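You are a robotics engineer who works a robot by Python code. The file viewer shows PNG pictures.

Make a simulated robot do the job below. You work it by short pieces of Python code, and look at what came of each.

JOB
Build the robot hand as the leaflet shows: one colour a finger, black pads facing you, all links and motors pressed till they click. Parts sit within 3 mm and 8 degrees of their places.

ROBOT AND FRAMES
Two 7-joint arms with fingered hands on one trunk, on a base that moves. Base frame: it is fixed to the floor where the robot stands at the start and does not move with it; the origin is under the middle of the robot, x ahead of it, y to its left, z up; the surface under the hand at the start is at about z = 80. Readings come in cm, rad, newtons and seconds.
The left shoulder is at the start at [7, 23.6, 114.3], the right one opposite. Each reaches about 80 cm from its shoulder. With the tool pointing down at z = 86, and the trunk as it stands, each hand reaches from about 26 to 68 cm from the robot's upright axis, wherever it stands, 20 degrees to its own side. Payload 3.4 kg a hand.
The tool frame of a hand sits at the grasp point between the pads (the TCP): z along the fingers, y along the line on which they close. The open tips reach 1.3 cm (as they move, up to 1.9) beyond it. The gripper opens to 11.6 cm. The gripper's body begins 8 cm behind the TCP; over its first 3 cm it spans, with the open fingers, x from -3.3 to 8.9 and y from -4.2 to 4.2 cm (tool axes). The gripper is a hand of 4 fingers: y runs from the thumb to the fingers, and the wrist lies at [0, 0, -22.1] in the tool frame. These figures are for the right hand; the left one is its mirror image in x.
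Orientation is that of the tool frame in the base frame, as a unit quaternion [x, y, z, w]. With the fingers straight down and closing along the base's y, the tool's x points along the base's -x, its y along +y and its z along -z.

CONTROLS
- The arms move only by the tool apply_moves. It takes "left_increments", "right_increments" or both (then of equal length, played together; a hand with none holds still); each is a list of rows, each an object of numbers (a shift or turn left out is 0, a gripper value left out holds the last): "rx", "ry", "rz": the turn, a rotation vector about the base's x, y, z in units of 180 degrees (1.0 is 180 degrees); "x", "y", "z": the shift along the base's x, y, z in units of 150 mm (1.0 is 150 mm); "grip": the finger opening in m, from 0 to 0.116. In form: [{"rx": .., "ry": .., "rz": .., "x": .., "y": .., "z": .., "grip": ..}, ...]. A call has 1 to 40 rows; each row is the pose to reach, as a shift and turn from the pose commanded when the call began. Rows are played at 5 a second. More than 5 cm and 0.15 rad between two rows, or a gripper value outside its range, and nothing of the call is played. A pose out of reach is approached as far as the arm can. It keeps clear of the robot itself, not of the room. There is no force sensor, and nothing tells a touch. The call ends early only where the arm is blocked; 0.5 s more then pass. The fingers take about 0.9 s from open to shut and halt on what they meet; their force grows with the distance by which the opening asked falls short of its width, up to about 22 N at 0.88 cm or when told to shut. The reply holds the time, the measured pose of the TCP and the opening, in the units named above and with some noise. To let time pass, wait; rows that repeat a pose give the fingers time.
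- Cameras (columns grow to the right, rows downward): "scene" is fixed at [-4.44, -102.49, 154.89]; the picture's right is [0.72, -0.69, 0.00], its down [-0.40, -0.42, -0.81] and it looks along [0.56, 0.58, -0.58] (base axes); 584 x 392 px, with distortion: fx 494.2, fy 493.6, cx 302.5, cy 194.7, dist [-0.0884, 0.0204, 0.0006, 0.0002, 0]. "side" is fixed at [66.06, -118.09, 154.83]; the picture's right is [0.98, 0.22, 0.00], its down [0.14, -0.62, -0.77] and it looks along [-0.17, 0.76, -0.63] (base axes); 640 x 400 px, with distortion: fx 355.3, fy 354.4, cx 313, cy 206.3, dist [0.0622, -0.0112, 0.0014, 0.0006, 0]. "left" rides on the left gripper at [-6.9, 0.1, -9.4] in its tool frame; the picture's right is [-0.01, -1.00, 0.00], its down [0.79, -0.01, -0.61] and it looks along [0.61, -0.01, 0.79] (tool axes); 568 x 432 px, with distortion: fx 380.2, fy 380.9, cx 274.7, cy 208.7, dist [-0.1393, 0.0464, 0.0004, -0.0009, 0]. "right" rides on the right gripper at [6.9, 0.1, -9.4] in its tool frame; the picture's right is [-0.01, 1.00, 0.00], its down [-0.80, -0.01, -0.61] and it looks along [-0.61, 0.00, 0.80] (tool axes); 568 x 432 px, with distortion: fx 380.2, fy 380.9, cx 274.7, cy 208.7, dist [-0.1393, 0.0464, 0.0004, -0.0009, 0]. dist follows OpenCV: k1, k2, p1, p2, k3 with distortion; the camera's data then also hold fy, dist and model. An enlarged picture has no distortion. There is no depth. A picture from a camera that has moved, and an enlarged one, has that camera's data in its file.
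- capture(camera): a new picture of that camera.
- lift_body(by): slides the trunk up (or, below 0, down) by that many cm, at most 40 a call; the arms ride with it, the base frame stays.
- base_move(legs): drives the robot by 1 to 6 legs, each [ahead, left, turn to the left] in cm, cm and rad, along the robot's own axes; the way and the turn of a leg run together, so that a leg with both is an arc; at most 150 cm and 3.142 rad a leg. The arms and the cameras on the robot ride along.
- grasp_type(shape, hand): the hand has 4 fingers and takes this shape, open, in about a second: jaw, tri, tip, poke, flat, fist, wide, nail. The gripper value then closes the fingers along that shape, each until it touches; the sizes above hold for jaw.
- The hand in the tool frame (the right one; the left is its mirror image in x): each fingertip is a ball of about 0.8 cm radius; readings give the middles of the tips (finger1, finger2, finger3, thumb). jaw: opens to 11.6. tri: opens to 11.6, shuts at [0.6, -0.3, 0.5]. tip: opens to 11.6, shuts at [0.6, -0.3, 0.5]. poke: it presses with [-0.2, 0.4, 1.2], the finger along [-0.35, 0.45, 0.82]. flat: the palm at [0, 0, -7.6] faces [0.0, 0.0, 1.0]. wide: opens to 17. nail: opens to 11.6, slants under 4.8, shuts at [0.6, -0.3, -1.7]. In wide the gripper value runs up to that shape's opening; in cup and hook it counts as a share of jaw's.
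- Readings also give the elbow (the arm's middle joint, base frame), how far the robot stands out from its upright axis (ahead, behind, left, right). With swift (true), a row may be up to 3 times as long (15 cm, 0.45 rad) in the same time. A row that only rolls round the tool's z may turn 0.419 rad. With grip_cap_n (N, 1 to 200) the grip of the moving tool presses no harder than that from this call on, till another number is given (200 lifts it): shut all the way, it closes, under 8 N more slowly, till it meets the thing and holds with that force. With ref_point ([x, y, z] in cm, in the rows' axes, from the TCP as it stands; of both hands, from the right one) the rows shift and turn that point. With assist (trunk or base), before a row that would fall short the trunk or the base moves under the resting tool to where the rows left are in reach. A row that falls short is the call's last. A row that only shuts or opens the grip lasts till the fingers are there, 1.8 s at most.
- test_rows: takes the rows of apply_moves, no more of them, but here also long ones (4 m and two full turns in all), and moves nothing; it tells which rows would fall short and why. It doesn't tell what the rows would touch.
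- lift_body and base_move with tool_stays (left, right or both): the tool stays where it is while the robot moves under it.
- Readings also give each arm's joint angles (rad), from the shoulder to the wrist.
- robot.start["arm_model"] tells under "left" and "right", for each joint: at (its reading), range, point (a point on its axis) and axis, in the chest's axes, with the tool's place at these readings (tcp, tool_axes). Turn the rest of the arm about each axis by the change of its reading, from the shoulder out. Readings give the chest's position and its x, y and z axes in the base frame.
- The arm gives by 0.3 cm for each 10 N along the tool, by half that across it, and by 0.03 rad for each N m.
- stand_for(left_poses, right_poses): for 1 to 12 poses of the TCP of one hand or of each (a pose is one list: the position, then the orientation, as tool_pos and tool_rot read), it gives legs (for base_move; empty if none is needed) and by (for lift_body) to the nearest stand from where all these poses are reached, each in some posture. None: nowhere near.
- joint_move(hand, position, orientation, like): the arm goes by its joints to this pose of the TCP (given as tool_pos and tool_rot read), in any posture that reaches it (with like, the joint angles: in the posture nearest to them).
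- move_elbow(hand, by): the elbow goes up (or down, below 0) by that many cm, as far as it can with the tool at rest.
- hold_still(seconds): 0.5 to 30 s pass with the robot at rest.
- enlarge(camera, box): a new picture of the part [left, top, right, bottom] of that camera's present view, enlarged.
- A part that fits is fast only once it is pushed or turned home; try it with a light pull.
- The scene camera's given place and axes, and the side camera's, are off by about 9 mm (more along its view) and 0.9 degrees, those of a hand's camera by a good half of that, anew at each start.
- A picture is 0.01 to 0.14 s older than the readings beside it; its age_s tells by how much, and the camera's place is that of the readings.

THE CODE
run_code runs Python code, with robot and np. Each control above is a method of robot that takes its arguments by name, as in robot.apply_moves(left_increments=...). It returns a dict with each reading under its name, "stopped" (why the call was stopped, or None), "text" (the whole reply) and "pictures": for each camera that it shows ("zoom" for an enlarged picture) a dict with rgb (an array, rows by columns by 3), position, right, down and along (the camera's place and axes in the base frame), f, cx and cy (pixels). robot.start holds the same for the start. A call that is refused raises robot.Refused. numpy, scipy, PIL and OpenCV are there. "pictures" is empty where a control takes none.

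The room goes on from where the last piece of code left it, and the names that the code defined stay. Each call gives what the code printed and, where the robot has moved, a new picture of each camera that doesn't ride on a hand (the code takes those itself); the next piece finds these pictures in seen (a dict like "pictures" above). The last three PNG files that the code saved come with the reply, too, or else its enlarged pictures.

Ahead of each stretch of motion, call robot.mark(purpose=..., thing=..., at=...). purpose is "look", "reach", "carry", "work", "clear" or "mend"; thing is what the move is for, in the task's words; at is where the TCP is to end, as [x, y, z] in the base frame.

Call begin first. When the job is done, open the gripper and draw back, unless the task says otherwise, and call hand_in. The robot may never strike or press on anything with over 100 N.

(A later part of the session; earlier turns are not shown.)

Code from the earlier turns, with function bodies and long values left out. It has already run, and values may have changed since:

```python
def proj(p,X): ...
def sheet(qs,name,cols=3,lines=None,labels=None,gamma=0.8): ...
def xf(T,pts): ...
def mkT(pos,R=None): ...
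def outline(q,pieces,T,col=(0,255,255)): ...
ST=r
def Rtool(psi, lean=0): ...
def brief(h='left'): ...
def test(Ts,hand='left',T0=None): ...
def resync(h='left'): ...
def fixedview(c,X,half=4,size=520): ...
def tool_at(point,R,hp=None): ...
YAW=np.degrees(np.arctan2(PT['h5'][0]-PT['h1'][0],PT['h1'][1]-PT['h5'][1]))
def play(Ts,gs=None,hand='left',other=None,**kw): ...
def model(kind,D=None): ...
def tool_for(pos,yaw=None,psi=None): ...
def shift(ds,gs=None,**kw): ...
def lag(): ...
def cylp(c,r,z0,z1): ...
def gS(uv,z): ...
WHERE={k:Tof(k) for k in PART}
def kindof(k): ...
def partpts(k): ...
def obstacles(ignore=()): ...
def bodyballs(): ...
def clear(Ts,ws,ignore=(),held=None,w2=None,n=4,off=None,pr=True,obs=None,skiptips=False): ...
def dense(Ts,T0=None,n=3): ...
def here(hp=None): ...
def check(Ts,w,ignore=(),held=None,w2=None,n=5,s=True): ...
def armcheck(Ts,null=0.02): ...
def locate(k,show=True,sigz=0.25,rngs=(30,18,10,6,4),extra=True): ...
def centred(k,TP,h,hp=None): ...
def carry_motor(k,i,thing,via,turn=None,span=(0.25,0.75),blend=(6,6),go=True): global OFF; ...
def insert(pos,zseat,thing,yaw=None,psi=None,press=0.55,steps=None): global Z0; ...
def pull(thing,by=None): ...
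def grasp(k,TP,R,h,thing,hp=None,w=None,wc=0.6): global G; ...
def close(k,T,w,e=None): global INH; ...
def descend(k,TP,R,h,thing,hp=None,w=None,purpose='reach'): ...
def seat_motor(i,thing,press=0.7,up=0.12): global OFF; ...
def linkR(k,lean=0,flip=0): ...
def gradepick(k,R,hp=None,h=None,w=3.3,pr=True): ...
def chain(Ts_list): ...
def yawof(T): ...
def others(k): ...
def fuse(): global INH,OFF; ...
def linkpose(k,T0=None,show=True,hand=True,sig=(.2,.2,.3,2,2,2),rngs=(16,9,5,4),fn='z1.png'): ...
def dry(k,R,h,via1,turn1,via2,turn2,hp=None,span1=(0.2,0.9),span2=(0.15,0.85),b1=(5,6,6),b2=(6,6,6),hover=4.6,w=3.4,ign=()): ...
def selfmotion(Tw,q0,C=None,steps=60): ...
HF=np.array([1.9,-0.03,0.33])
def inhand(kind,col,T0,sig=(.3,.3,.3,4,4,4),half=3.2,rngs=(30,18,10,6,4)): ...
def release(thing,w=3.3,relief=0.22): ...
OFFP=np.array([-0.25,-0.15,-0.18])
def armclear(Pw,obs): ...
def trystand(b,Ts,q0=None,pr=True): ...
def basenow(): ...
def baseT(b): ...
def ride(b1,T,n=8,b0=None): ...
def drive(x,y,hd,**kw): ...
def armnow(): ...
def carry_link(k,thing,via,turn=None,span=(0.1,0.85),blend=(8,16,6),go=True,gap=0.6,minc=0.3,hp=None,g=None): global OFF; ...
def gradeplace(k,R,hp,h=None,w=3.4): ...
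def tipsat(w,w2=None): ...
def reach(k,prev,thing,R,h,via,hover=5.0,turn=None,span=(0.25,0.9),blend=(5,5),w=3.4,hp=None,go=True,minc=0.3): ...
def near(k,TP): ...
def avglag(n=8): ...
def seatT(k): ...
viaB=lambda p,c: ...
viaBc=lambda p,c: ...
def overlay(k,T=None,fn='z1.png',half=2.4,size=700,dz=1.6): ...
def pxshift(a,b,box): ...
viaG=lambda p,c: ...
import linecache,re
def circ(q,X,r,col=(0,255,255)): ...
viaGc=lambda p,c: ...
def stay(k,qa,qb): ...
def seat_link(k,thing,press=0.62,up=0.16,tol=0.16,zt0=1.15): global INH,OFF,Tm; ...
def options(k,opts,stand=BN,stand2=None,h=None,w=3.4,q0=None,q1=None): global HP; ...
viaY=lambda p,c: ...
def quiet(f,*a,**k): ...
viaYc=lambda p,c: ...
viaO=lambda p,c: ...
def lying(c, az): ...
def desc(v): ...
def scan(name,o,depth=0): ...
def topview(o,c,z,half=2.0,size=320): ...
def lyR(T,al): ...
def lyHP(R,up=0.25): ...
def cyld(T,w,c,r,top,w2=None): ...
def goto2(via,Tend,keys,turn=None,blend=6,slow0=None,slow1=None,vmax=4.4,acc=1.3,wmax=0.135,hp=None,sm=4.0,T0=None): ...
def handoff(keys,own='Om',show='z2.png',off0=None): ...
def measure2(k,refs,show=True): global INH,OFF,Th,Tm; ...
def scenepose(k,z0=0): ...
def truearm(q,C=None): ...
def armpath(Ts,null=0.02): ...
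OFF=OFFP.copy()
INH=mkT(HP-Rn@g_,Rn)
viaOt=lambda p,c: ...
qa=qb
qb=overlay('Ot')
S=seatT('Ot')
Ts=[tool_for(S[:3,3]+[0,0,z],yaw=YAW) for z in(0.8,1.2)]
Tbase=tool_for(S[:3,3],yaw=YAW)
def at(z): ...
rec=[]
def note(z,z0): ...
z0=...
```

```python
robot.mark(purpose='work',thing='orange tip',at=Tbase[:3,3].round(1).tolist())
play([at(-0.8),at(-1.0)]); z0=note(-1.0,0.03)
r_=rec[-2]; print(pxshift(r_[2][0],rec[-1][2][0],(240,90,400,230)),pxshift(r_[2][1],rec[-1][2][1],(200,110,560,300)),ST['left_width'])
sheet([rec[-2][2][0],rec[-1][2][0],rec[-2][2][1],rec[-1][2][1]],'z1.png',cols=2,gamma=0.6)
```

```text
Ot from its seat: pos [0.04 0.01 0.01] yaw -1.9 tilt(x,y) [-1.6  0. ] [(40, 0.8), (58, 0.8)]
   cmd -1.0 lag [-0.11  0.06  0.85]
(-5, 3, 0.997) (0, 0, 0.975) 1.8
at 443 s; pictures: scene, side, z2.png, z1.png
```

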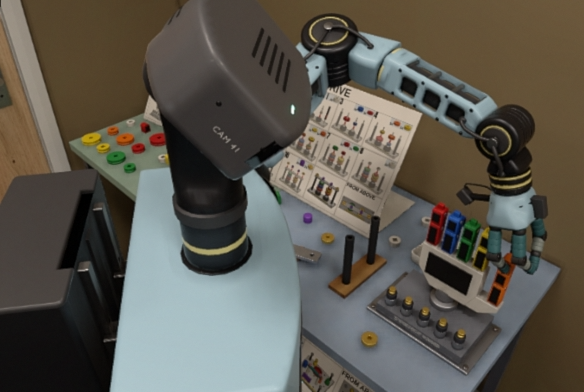

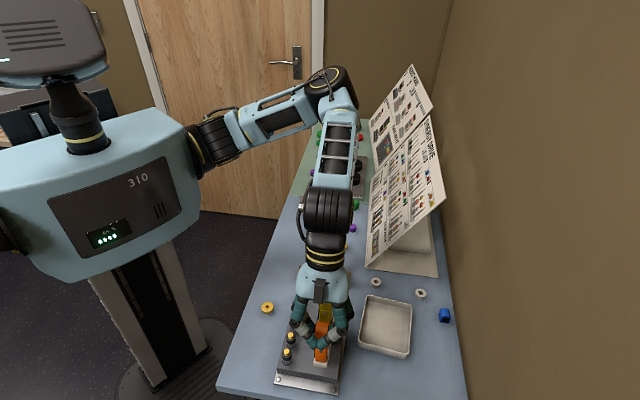

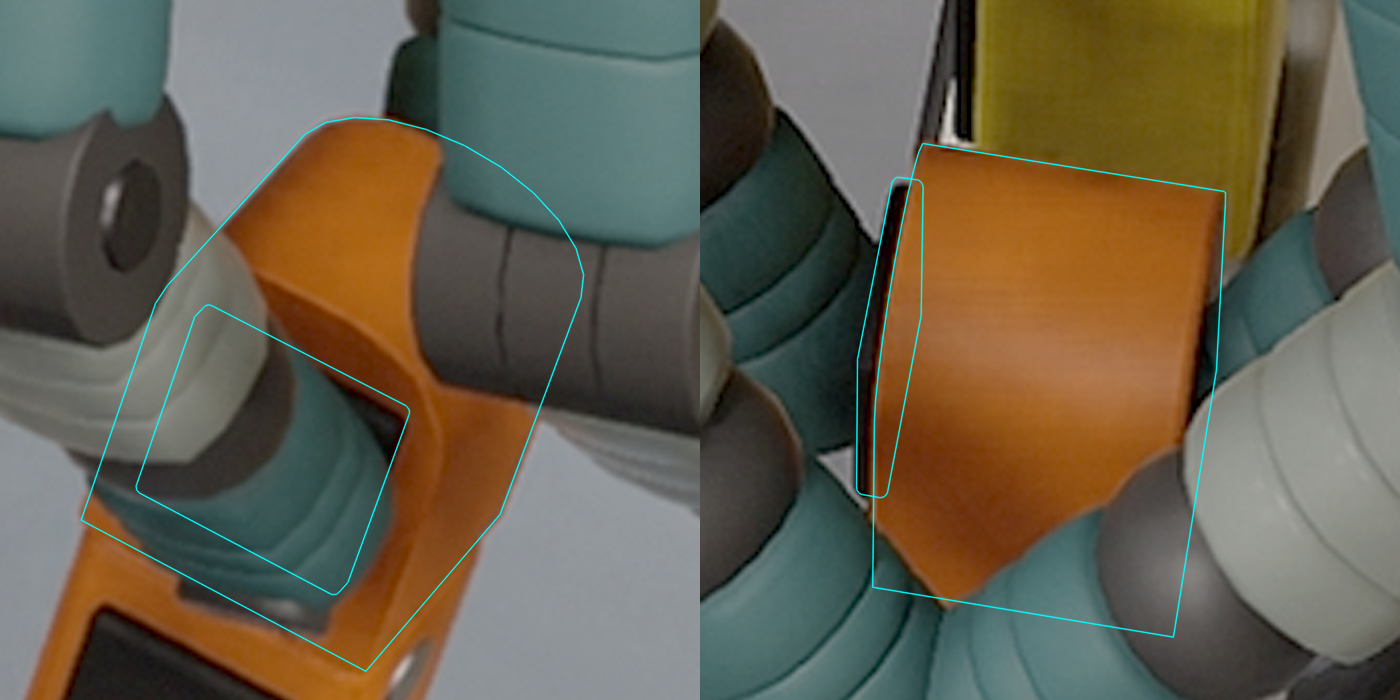

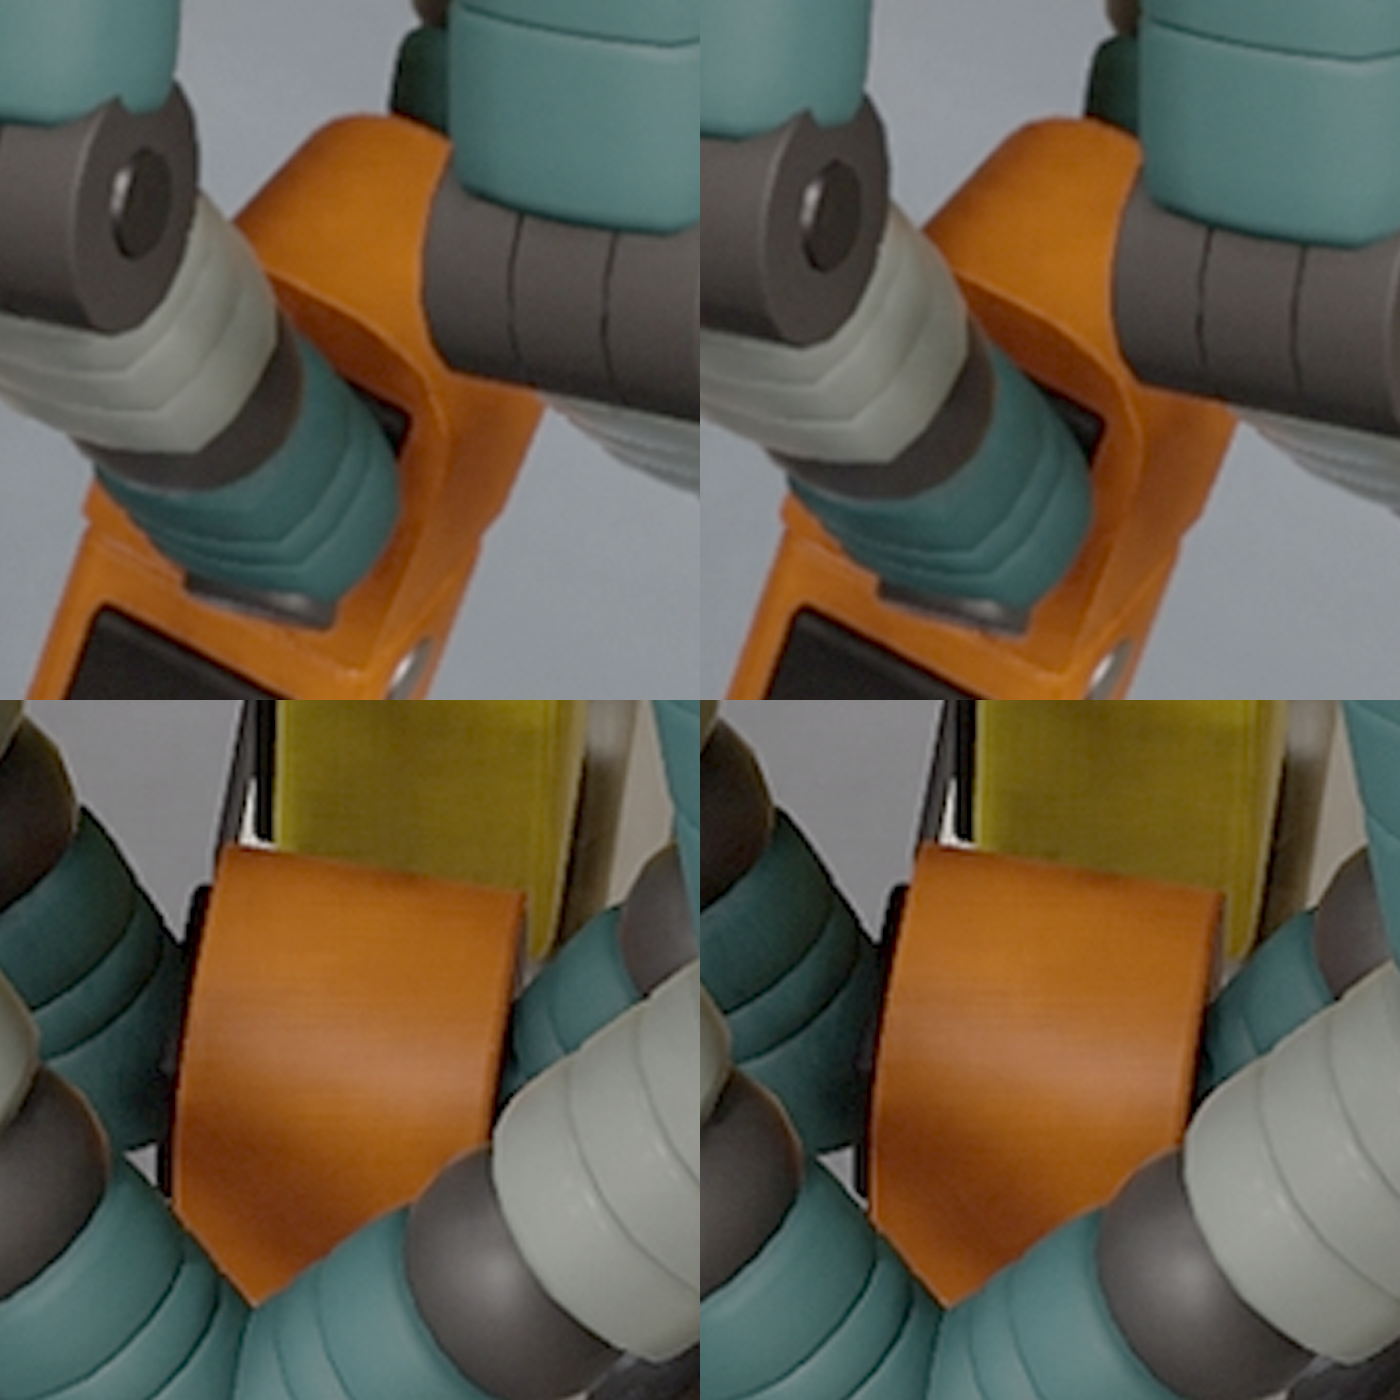

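```python
robot.mark(purpose='work',thing='orange tip, light pull',at=Tbase[:3,3].round(1).tolist())
play([at(-0.4),at(0.15)]); z0=note(0.15,0.03)
r_=rec[-2]; print(pxshift(r_[2][0],rec[-1][2][0],(240,90,400,230)),pxshift(r_[2][1],rec[-1][2][1],(200,110,560,300)),ST['left_width'])
sheet([rec[-2][2][0],rec[-1][2][0],rec[-2][2][1],rec[-1][2][1]],'z1.png',cols=2,gamma=0.6)
```

```text
Ot from its seat: pos [ 0.04 -0.    0.02] yaw -1.7 tilt(x,y) [-1.4  0.6] [(37, 0.5), (61, 0.7)]
   cmd 0.15 lag [ 0.1  -0.06 -0.17]
(6, -6, 0.969) (0, -1, 0.971) 1.76
at 443 s; pictures: scene, side, z2.png, z1.png
```

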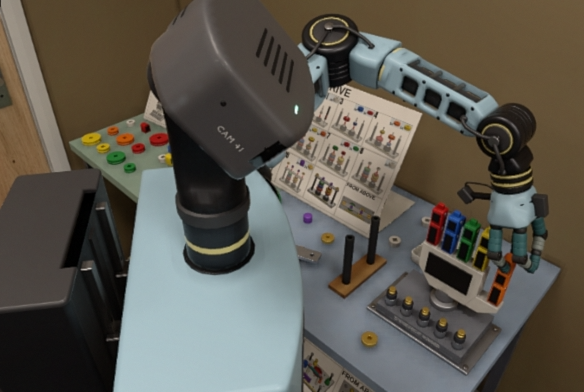

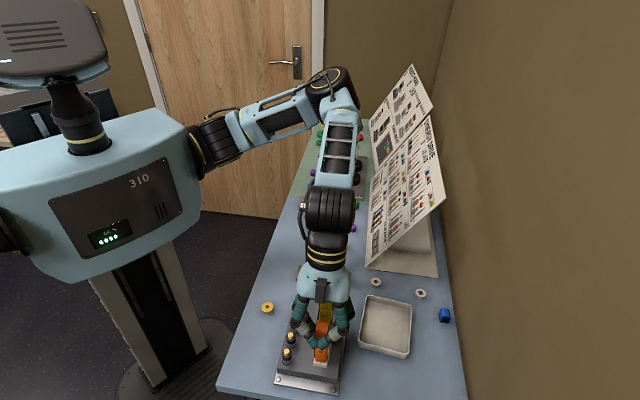

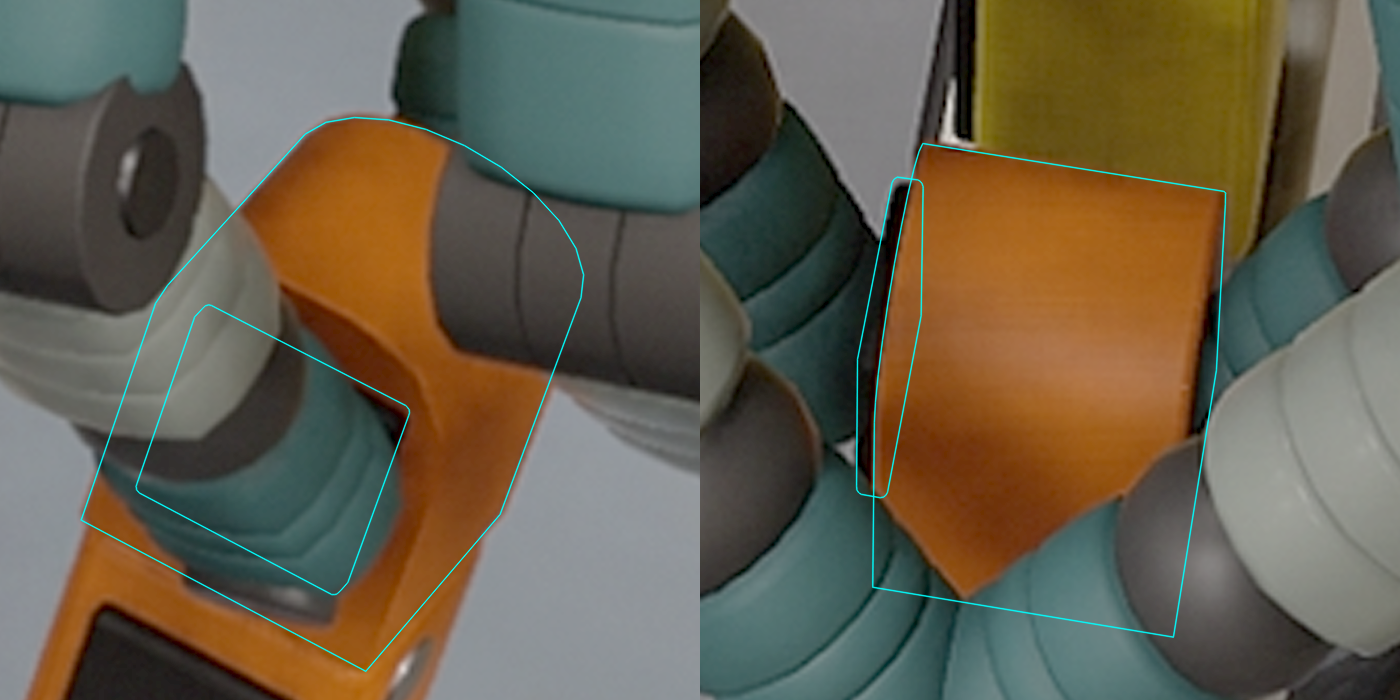

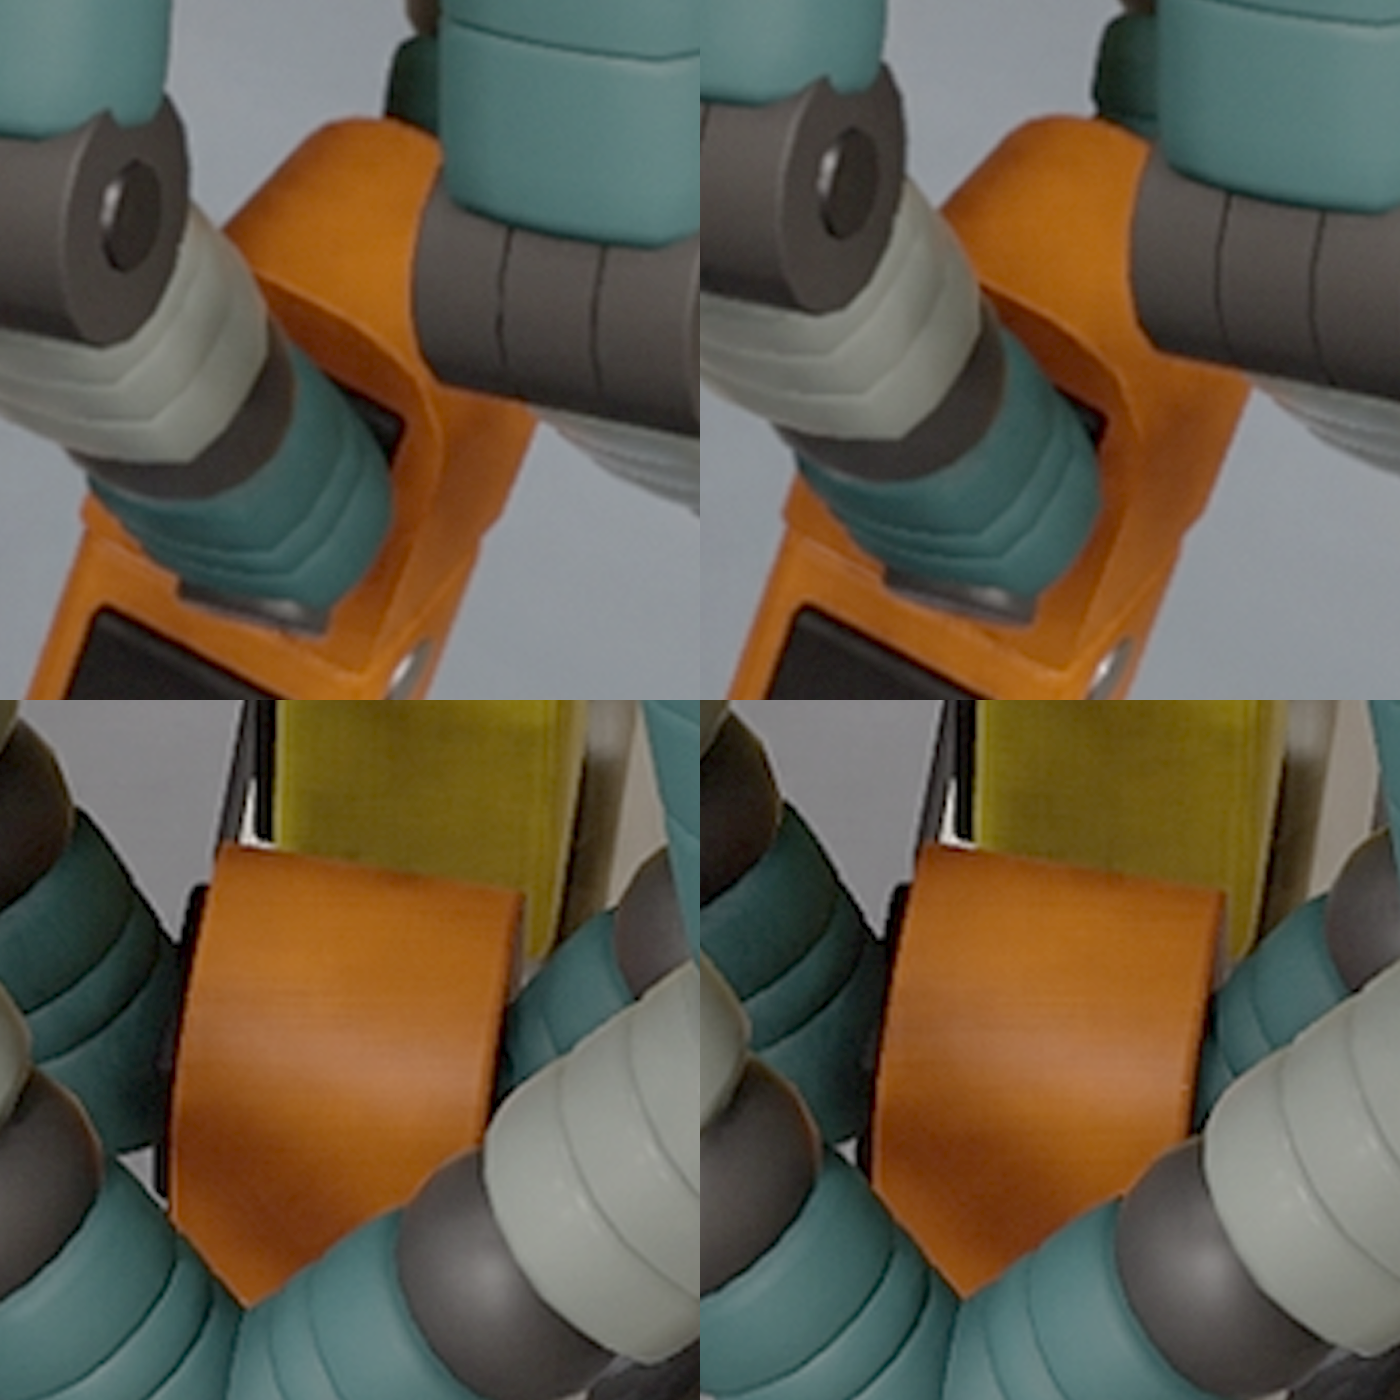

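```python
for i in(0,4,5): print(rec[i][0],pxshift(rec[i][2][0],rec[-1][2][0],(60,590,200,668)),pxshift(rec[i][2][0],rec[-1][2][0],(385,620,470,668)))
for k in('Om','Op'): linkpose(k,show=False)
names=sorted([n for n in linecache.cache if re.fullmatch(r'code\d+',n)],key=lambda s:int(s[4:]))
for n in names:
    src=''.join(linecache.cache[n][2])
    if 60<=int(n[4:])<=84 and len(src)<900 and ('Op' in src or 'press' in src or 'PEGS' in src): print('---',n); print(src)
```

```text
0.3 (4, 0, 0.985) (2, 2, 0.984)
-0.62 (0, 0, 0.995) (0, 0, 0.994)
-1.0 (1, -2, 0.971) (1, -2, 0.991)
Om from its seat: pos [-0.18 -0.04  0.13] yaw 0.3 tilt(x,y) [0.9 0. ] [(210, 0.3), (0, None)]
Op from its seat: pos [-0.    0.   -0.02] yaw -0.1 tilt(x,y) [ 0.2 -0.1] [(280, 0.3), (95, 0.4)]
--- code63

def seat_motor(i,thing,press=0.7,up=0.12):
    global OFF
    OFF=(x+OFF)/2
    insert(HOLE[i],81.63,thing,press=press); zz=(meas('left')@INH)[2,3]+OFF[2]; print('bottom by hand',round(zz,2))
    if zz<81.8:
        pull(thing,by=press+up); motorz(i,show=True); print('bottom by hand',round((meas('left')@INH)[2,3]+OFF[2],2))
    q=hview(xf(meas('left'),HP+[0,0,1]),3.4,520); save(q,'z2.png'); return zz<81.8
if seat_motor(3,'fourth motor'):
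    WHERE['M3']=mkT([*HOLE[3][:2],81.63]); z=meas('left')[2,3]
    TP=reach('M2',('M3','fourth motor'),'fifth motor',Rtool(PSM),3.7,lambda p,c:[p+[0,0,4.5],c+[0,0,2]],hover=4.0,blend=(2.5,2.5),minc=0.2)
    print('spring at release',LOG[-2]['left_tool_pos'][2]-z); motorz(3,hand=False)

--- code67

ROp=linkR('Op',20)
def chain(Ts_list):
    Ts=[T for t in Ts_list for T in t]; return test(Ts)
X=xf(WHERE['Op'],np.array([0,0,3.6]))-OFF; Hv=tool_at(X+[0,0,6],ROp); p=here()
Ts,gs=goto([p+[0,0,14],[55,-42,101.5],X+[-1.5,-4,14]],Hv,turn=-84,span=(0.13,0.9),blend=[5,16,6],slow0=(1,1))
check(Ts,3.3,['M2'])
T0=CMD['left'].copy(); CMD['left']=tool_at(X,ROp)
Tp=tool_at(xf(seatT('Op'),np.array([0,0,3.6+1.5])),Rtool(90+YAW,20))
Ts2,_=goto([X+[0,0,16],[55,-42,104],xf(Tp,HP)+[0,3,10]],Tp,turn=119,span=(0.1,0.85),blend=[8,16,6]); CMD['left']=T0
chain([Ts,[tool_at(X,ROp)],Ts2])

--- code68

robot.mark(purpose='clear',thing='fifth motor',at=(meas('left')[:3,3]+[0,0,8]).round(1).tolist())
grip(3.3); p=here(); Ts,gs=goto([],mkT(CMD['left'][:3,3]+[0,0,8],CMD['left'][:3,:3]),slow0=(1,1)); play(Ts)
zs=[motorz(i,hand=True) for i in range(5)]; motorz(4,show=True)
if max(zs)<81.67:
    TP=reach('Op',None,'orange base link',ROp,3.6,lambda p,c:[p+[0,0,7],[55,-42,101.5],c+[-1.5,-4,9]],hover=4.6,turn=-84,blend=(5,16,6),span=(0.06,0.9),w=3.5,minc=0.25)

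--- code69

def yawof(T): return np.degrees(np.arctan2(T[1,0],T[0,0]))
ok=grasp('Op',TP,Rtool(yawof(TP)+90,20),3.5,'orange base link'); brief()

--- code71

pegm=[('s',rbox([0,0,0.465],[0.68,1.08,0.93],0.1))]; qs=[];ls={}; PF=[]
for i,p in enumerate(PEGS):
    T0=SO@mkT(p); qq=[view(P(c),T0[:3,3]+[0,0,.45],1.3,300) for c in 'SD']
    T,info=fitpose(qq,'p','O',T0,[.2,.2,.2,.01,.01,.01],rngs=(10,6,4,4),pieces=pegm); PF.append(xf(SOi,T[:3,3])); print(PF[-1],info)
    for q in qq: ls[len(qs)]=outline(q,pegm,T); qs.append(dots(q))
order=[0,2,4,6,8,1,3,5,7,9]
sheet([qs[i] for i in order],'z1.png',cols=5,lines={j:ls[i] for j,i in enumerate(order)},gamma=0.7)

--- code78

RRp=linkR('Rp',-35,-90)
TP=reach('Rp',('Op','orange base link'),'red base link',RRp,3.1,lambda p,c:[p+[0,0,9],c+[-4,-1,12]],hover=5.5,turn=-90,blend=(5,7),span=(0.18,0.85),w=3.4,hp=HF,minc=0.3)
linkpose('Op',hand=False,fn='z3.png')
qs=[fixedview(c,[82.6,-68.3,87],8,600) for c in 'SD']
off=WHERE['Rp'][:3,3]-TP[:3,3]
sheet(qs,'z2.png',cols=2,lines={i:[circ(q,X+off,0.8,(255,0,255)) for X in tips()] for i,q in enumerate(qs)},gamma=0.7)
at 443 s; pictures: 904_zoom.png, 905_zoom.png, 906_zoom.png
```

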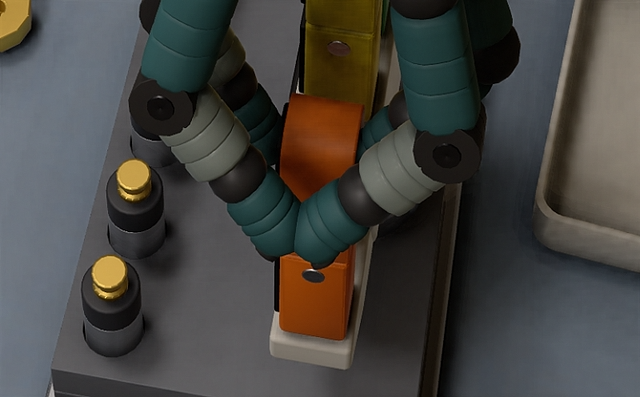

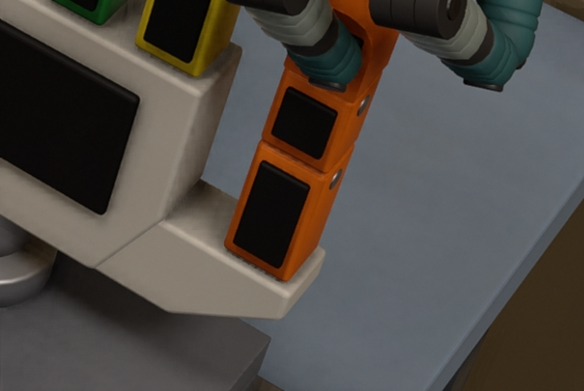

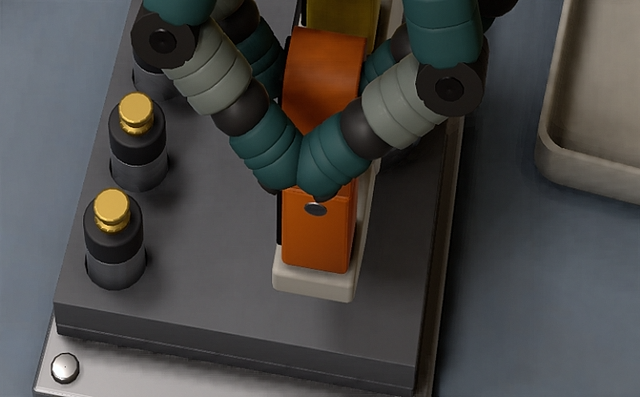

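```python
WHERE['Ot']=seatT('Ot'); OFF=OFFP.copy()
HP=HF+[0.15,0,0]; LB=4; R_=linkR('Bt',LB); X=xf(WHERE['Bt'],np.array([-0.09,0,1.95]))-OFF; Hv=tool_at(X+[-0.6,0,4.5],R_); G=tool_at(X,R_); p=here(); print(p)
print(gradepick('Bt',R_,HP,1.95,3.4)[1])
vB=[p+[0,0,4.5],[69,-85,104.5],X+[-3,-2,13]]; kB=[(0.06,0,'0'),(0.3,0.2,15),(0.75,0.95,8),(0.9,1,'1')]
Ts=goto2(vB,Hv,kB,turn=93,blend=[3,7,5],slow0=(1,1))
clear(dense(Ts),3.4,['Ot'],n=6); clear(dense(Ts),3.4,obs={n:v for n,v in obstacles().items() if n[:2]=='Ot'},n=1); test(Ts+[G]); armcheck(Ts+[G]); armpath(Ts+[G])
qs=[fixedview(c,[86,-66,81],6,600) for c in 'SD']; sheet(qs,'z1.png',cols=2,lines=[np.array([[90.47,-134.44,80],[81.14,75.36,80]])[[0]]*(1-t)+np.array([[81.14,75.36,80]])*t for t in [np.linspace(0.29,0.37,9)[:,None]]],gamma=0.6)
```

```text
[ 59.47 -88.34 101.07]
[('wall', (0.78, 0)), ('table', (0.8, 0)), ('wall', (0.78, 0))]
clearance [('Ym', (0.72, 13)), ("Ym'", (0.75, 13)), ("Om'", (1.19, 2)), ('Om', (1.3, 0)), ('wall', (1.38, 56)), ("Yp'", (1.68, 12))]
clearance [('Ot', (0.5, 2))]
20 rows: every row is in reach
arm [('wall', (1.2, 19)), ('leaf2', (2.7, 19))] end q [ 1.43  0.82 -1.71  0.88 -1.54  1.27  2.32] q7 range 1.53 2.51
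forearm to built fingers 12.8 19 (12.8, array([ 55.8, -48.7, 111.5]))
at 443 s; pictures: scene, side, z1.png
```

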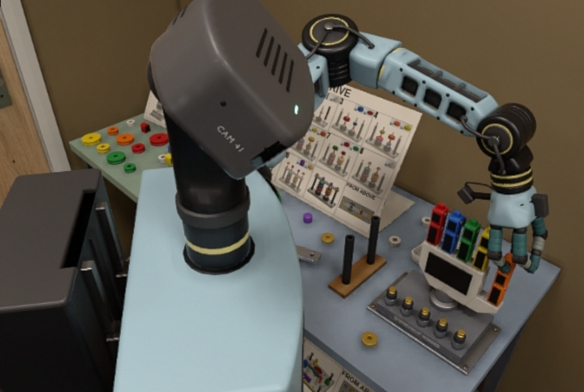

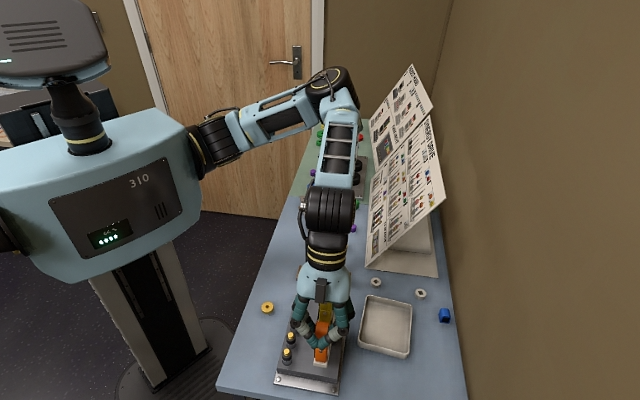

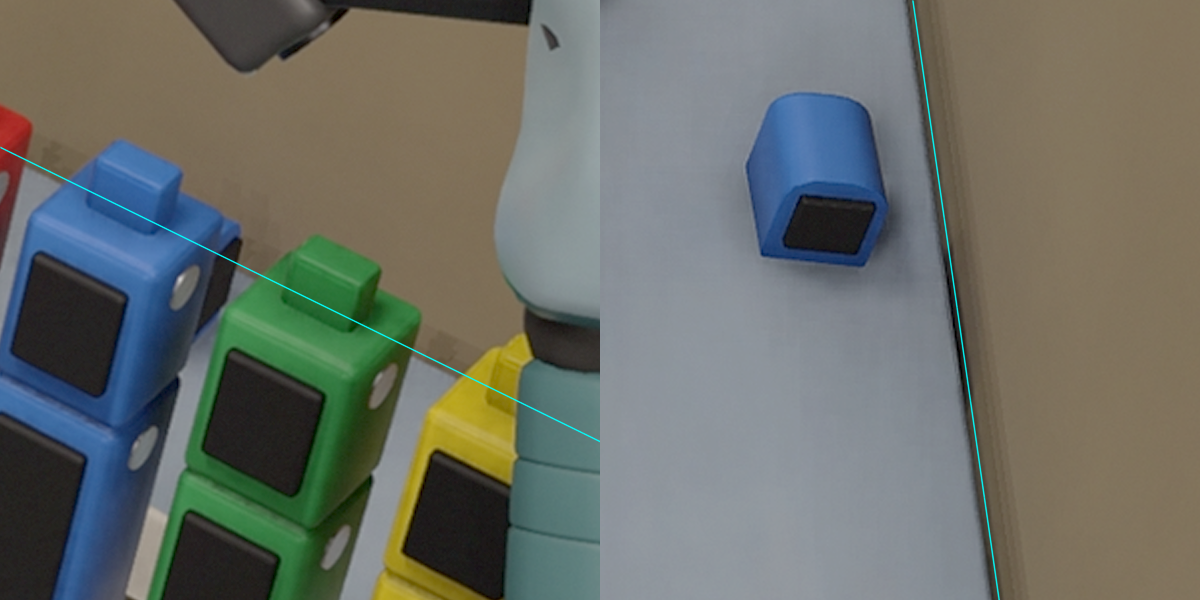

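```python
vB=[p+[0,-0.3,6.5],[69,-86.5,106.5],X+[-3,-2,13]]; kB=[(0.06,0,'0'),(0.32,0.15,17),(0.75,0.95,8),(0.9,1,'1')]
Ts=goto2(vB,Hv,kB,turn=93,blend=[3,7,5],slow0=(1,1))
a=clear(dense(Ts),3.4,['Ot'],n=6); b=clear(dense(Ts),3.4,obs={n:v for n,v in obstacles().items() if n[:2]=='Ot'},n=1); ok=test(Ts+[G]); armcheck(Ts+[G])
if ok and a[0][1][0]>1.0 and b[0][1][0]>0.3:
    release('orange tip',3.4,relief=0.15); Ts=goto2(vB,Hv,kB,turn=93,blend=[3,7,5],slow0=(1,1))
    robot.mark(purpose='reach',thing='blue tip',at=G[:3,3].round(1).tolist())
    play(Ts); brief(); armnow(); TP=locate('Bt')
    T,d=linkpose('Ot',hand=False,fn='z2.png'); linkpose('Om',hand=False,show=False); linkpose('Op',hand=False,show=False)
```

```text
clearance [("Om'", (1.2, 2)), ('Om', (1.31, 0)), ('wall', (1.38, 59)), ("Ym'", (1.63, 0)), ('Ym', (1.69, 15)), ('Yp', (1.76, 1))]
clearance [('Ot', (0.48, 4))]
21 rows: every row is in reach
arm [('wall', (1.2, 20)), ('leaf2', (2.7, 20))] end q [ 1.43  0.82 -1.71  0.88 -1.54  1.27  2.32] q7 range 1.53 2.52
t 448.9 left [ 82.02 -63.84  86.72] psi/lean/side [-174.38    4.25   -0.02] w 3.44 q [ 1.78  0.84 -2.18  1.04 -1.26  1.21  2.36] elbow [55.77, -47.77, 117.35] base [9.61, -68.64, -0.576] chest z 114.8
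arm now ('wall', 2.1) [ 55.7 -47.6 117.3]
Bt pos [ 84.6  -63.41  80.11] yaw 95.5 tilt(x,y) [-0. -0.] [(167, 0.6)] OFF here [-0.12 -0.3  -0.11]
Ot from its seat: pos [ 0.02 -0.   -0.03] yaw -0.9 tilt(x,y) [-0.7  0.5] [(258, 0.9), (104, 0.6)]
Om from its seat: pos [-0.01  0.01 -0.01] yaw 0.0 tilt(x,y) [0.3 0.1] [(210, 0.5), (68, 0.6)]
Op from its seat: pos [-0.    0.   -0.01] yaw -0.2 tilt(x,y) [ 0.2 -0. ] [(280, 0.3), (126, 0.5)]
at 449 s; pictures: scene, side, z1.png, z2.png
```

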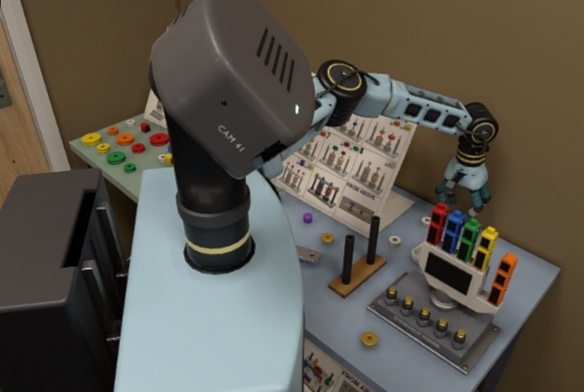

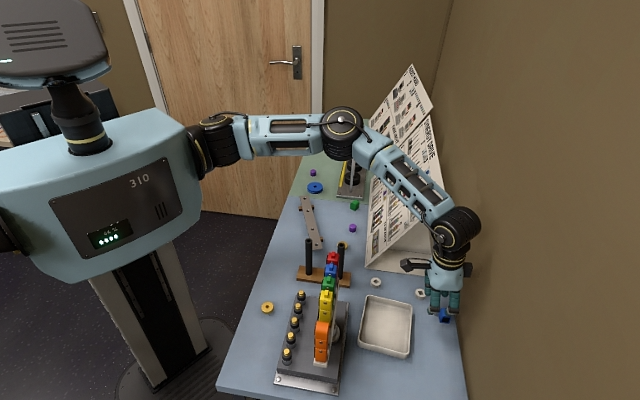

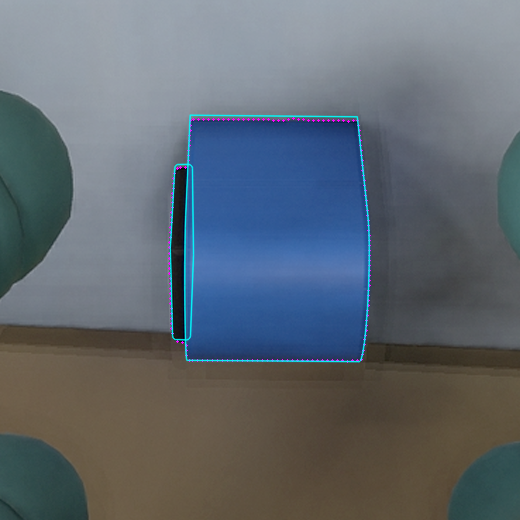

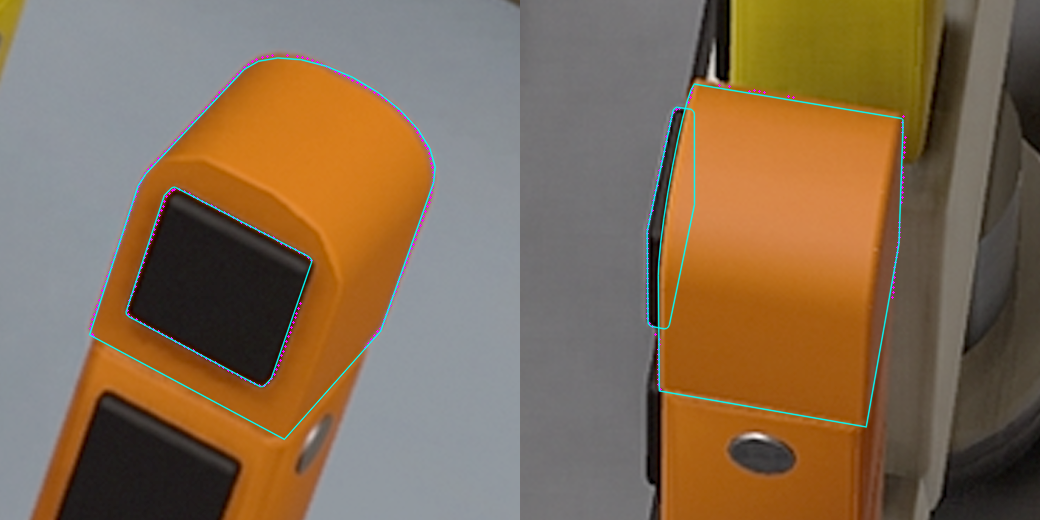

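```python
if near('Bt',TP): grasp('Bt',TP,Rtool(yawof(TP)+90,LB),1.95,'blue tip',wc=0.3)
armnow(); print('pair in part',xf(np.linalg.inv(INH),HF))
viaBt=lambda p,c:[p+[-0.8,0,8],p+[-6,-3,25],c+[0,0,3.5]]
carry_link('Bt','blue tip',viaBt,turn=-93,span=(0.2,0.85),blend=(4,8,2.5),go=False)
```

```text
clearance [('wall', (0.78, 11)), ('table', (0.8, 11)), ('w2', (0.88, 11)), ('tray', (1.67, 9))]
off centre (tool) [0.09 0.   0.06] [(169, 0.7)] pos [ 84.73 -63.44  80.14] yaw 95.2 tilt(x,y) [-0.  0.]
held pos [ 84.76 -63.37  80.25] yaw 94.7 tilt(x,y) [-2.6  0.8] [(95, 0.2)] w 1.03 [[-1.92, 0.65, 0.13], [1.97, 1.66, 0.42], [1.87, -1.76, 0.42], [-1.9, -0.37, 0.16]]
arm now ('wall', 1.5) [ 56.1 -49.2 114.9]
pair in part [-0.18  0.21  1.9 ]
clearance [("Bm'", (0.59, 56)), ('wall', (1.21, 0)), ("Rm'", (1.41, 56)), ("Gm'", (1.47, 56)), ('Gm', (1.51, 56))]
21 rows: every row is in reach
arm [('wall', (1.4, 0)), ('leaf2', (2.4, 1))] end q [ 2.08  1.05 -1.71  1.93 -1.23  1.71  1.53] q7 range 1.33 2.4
at 457 s; pictures: scene, side, z1.png, z2.png
```

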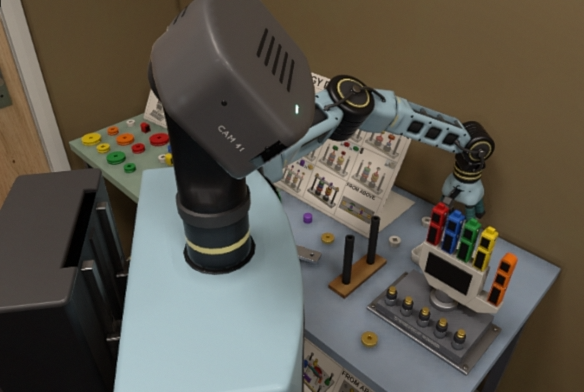

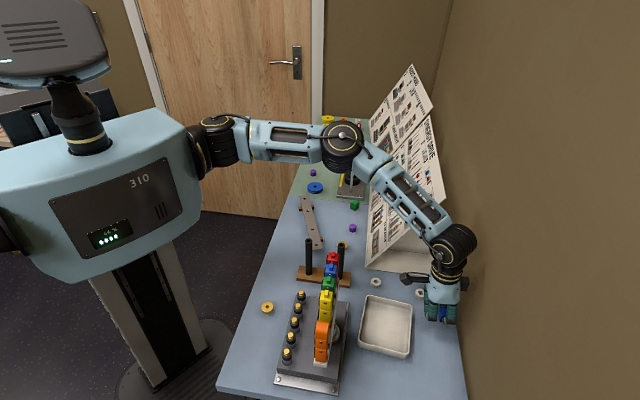

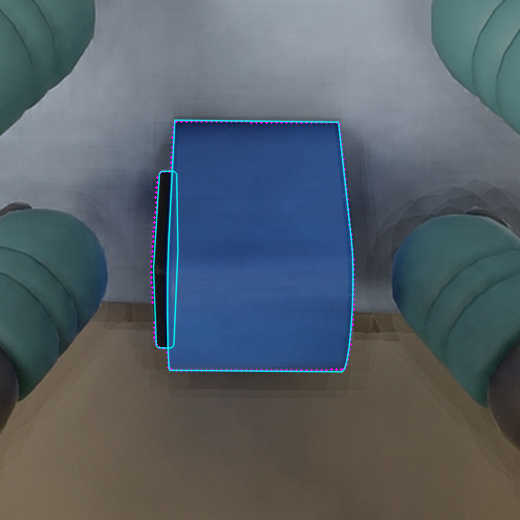

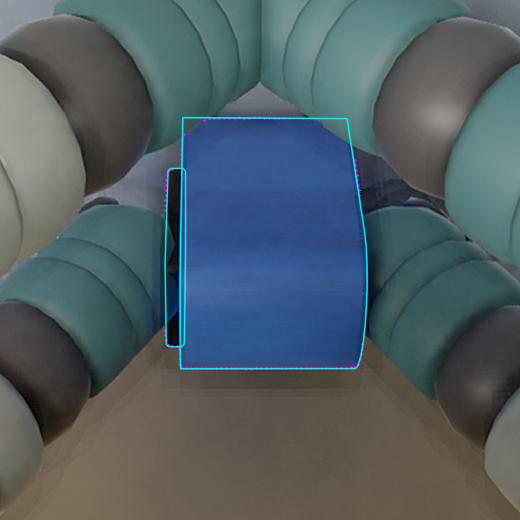

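```python
carry_link('Bt','blue tip',viaBt,turn=-93,span=(0.2,0.85),blend=(4,8,2.5))
print(ST['left_width'])
```

```text
clearance [("Bm'", (0.59, 56)), ('wall', (1.21, 0)), ("Rm'", (1.41, 56)), ("Gm'", (1.47, 56)), ('Gm', (1.51, 56))]
21 rows: every row is in reach
arm [('wall', (1.4, 0)), ('leaf2', (2.4, 1))] end q [ 2.08  1.05 -1.71  1.93 -1.23  1.71  1.53] q7 range 1.33 2.4
t 464.5 left [ 58.88 -72.09 106.9 ] psi/lean/side [93.5   2.94 -0.56] w 1.03 q [ 2.26  1.04 -1.92  1.94 -1.17  1.64  1.5 ] elbow [52.1, -41.11, 124.47] base [9.61, -68.64, -0.576] chest z 114.83
hand pos [ 59.21 -74.23 104.83] yaw 3.0 tilt(x,y) [-0.1  2.3] [(85, 0.4)] | map pos [ 58.85 -74.29 104.79] yaw 3.5 tilt(x,y) [0.2 0.1] [(65, 0.5), (80, 0.3)] | OFF [-0.36 -0.1  -0.04] | in tool [ 2.07 -0.2   0.18]
error to target [ 0.11 -0.05  1.65]
1.03
at 466 s; pictures: scene, side, z1.png
```

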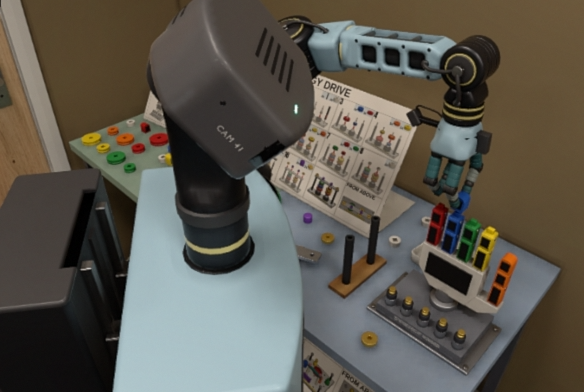

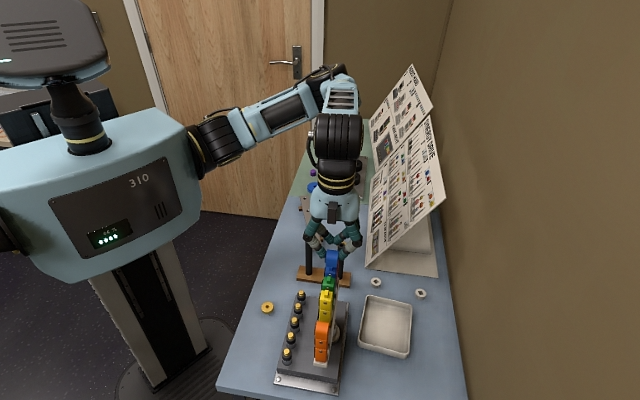

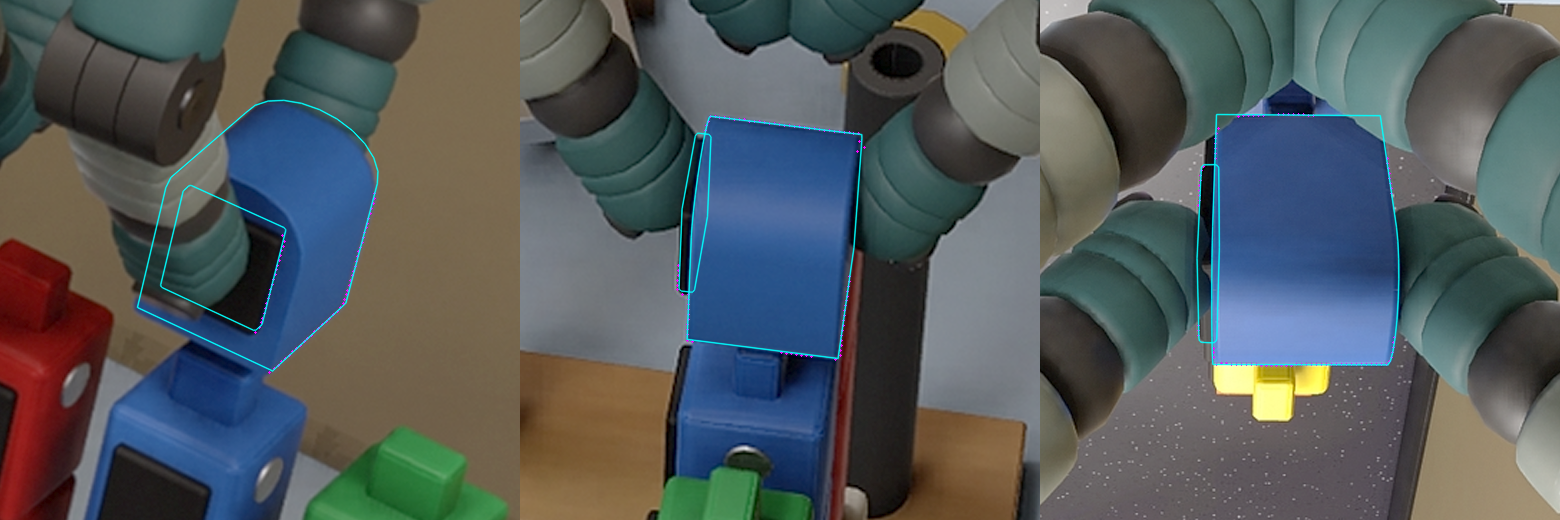

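```python
def snapshot(k):
    S=seatT(k); return [fixedview('S',xf(S,np.array([0,0,z])),2.4,700) for z in(1.6,-1.5,-5.3)]+[fixedview('D',xf(S,np.array([0,0,1.6])),2.4,700)]
def cmp(k,A,B):
    o=[]
    for j,(kk,z) in enumerate(((k[0]+'m',1.3),(k[0]+'p',2.5))):
        u,v=proj(A[j+1],xf(seatT(kk),np.array([-1.2,0,z])))[0]; o.append((kk,pxshift(A[j+1],B[j+1],(int(u-150),int(v-110),int(u+150),int(v+150)))))
    return o
k='Bt'; S=seatT(k); fuse(); resync(); Tbase=tool_for(S[:3,3],yaw=YAW); A0=snapshot(k)
robot.mark(purpose='work',thing='blue tip',at=Tbase[:3,3].round(1).tolist())
play([at(z) for z in(1.4,1.0,0.7,0.4,0.05,-0.3,-0.62)]); print(lag()); T,d=linkpose(k,show=False); A1=snapshot(k); print(cmp(k,A0,A1))
if d[2]<0.3:
    play([at(-0.95),at(-1.25)]); print(lag(),ST['left_width']); T,d=linkpose(k,show=False); A2=snapshot(k); print(cmp(k,A1,A2))
    sheet([A1[0],A2[0],A1[3],A2[3]],'z1.png',cols=2,lines={i:outline(q_,model('t'),S) for i,q_ in enumerate([A1[0],A2[0],A1[3],A2[3]])},gamma=0.6)
else: overlay(k)
```

```text
[-0.21  0.01  0.56]
Bt from its seat: pos [-0.   -0.02  0.07] yaw 0.1 tilt(x,y) [-2.5 -1.1] [(90, 0.4), (73, 1.4)]
[('Bm', (1, 1, 0.996)), ('Bp', (0, 0, 0.998))]
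[-0.15  0.11  1.13] 1.17
Bt from its seat: pos [-0.   -0.02  0.06] yaw 0.2 tilt(x,y) [-2.6 -0.6] [(91, 0.4), (73, 1.4)]
[('Bm', (-1, 0, 0.998)), ('Bp', (0, 0, 0.998))]
at 480 s; pictures: scene, side, z1.png
```

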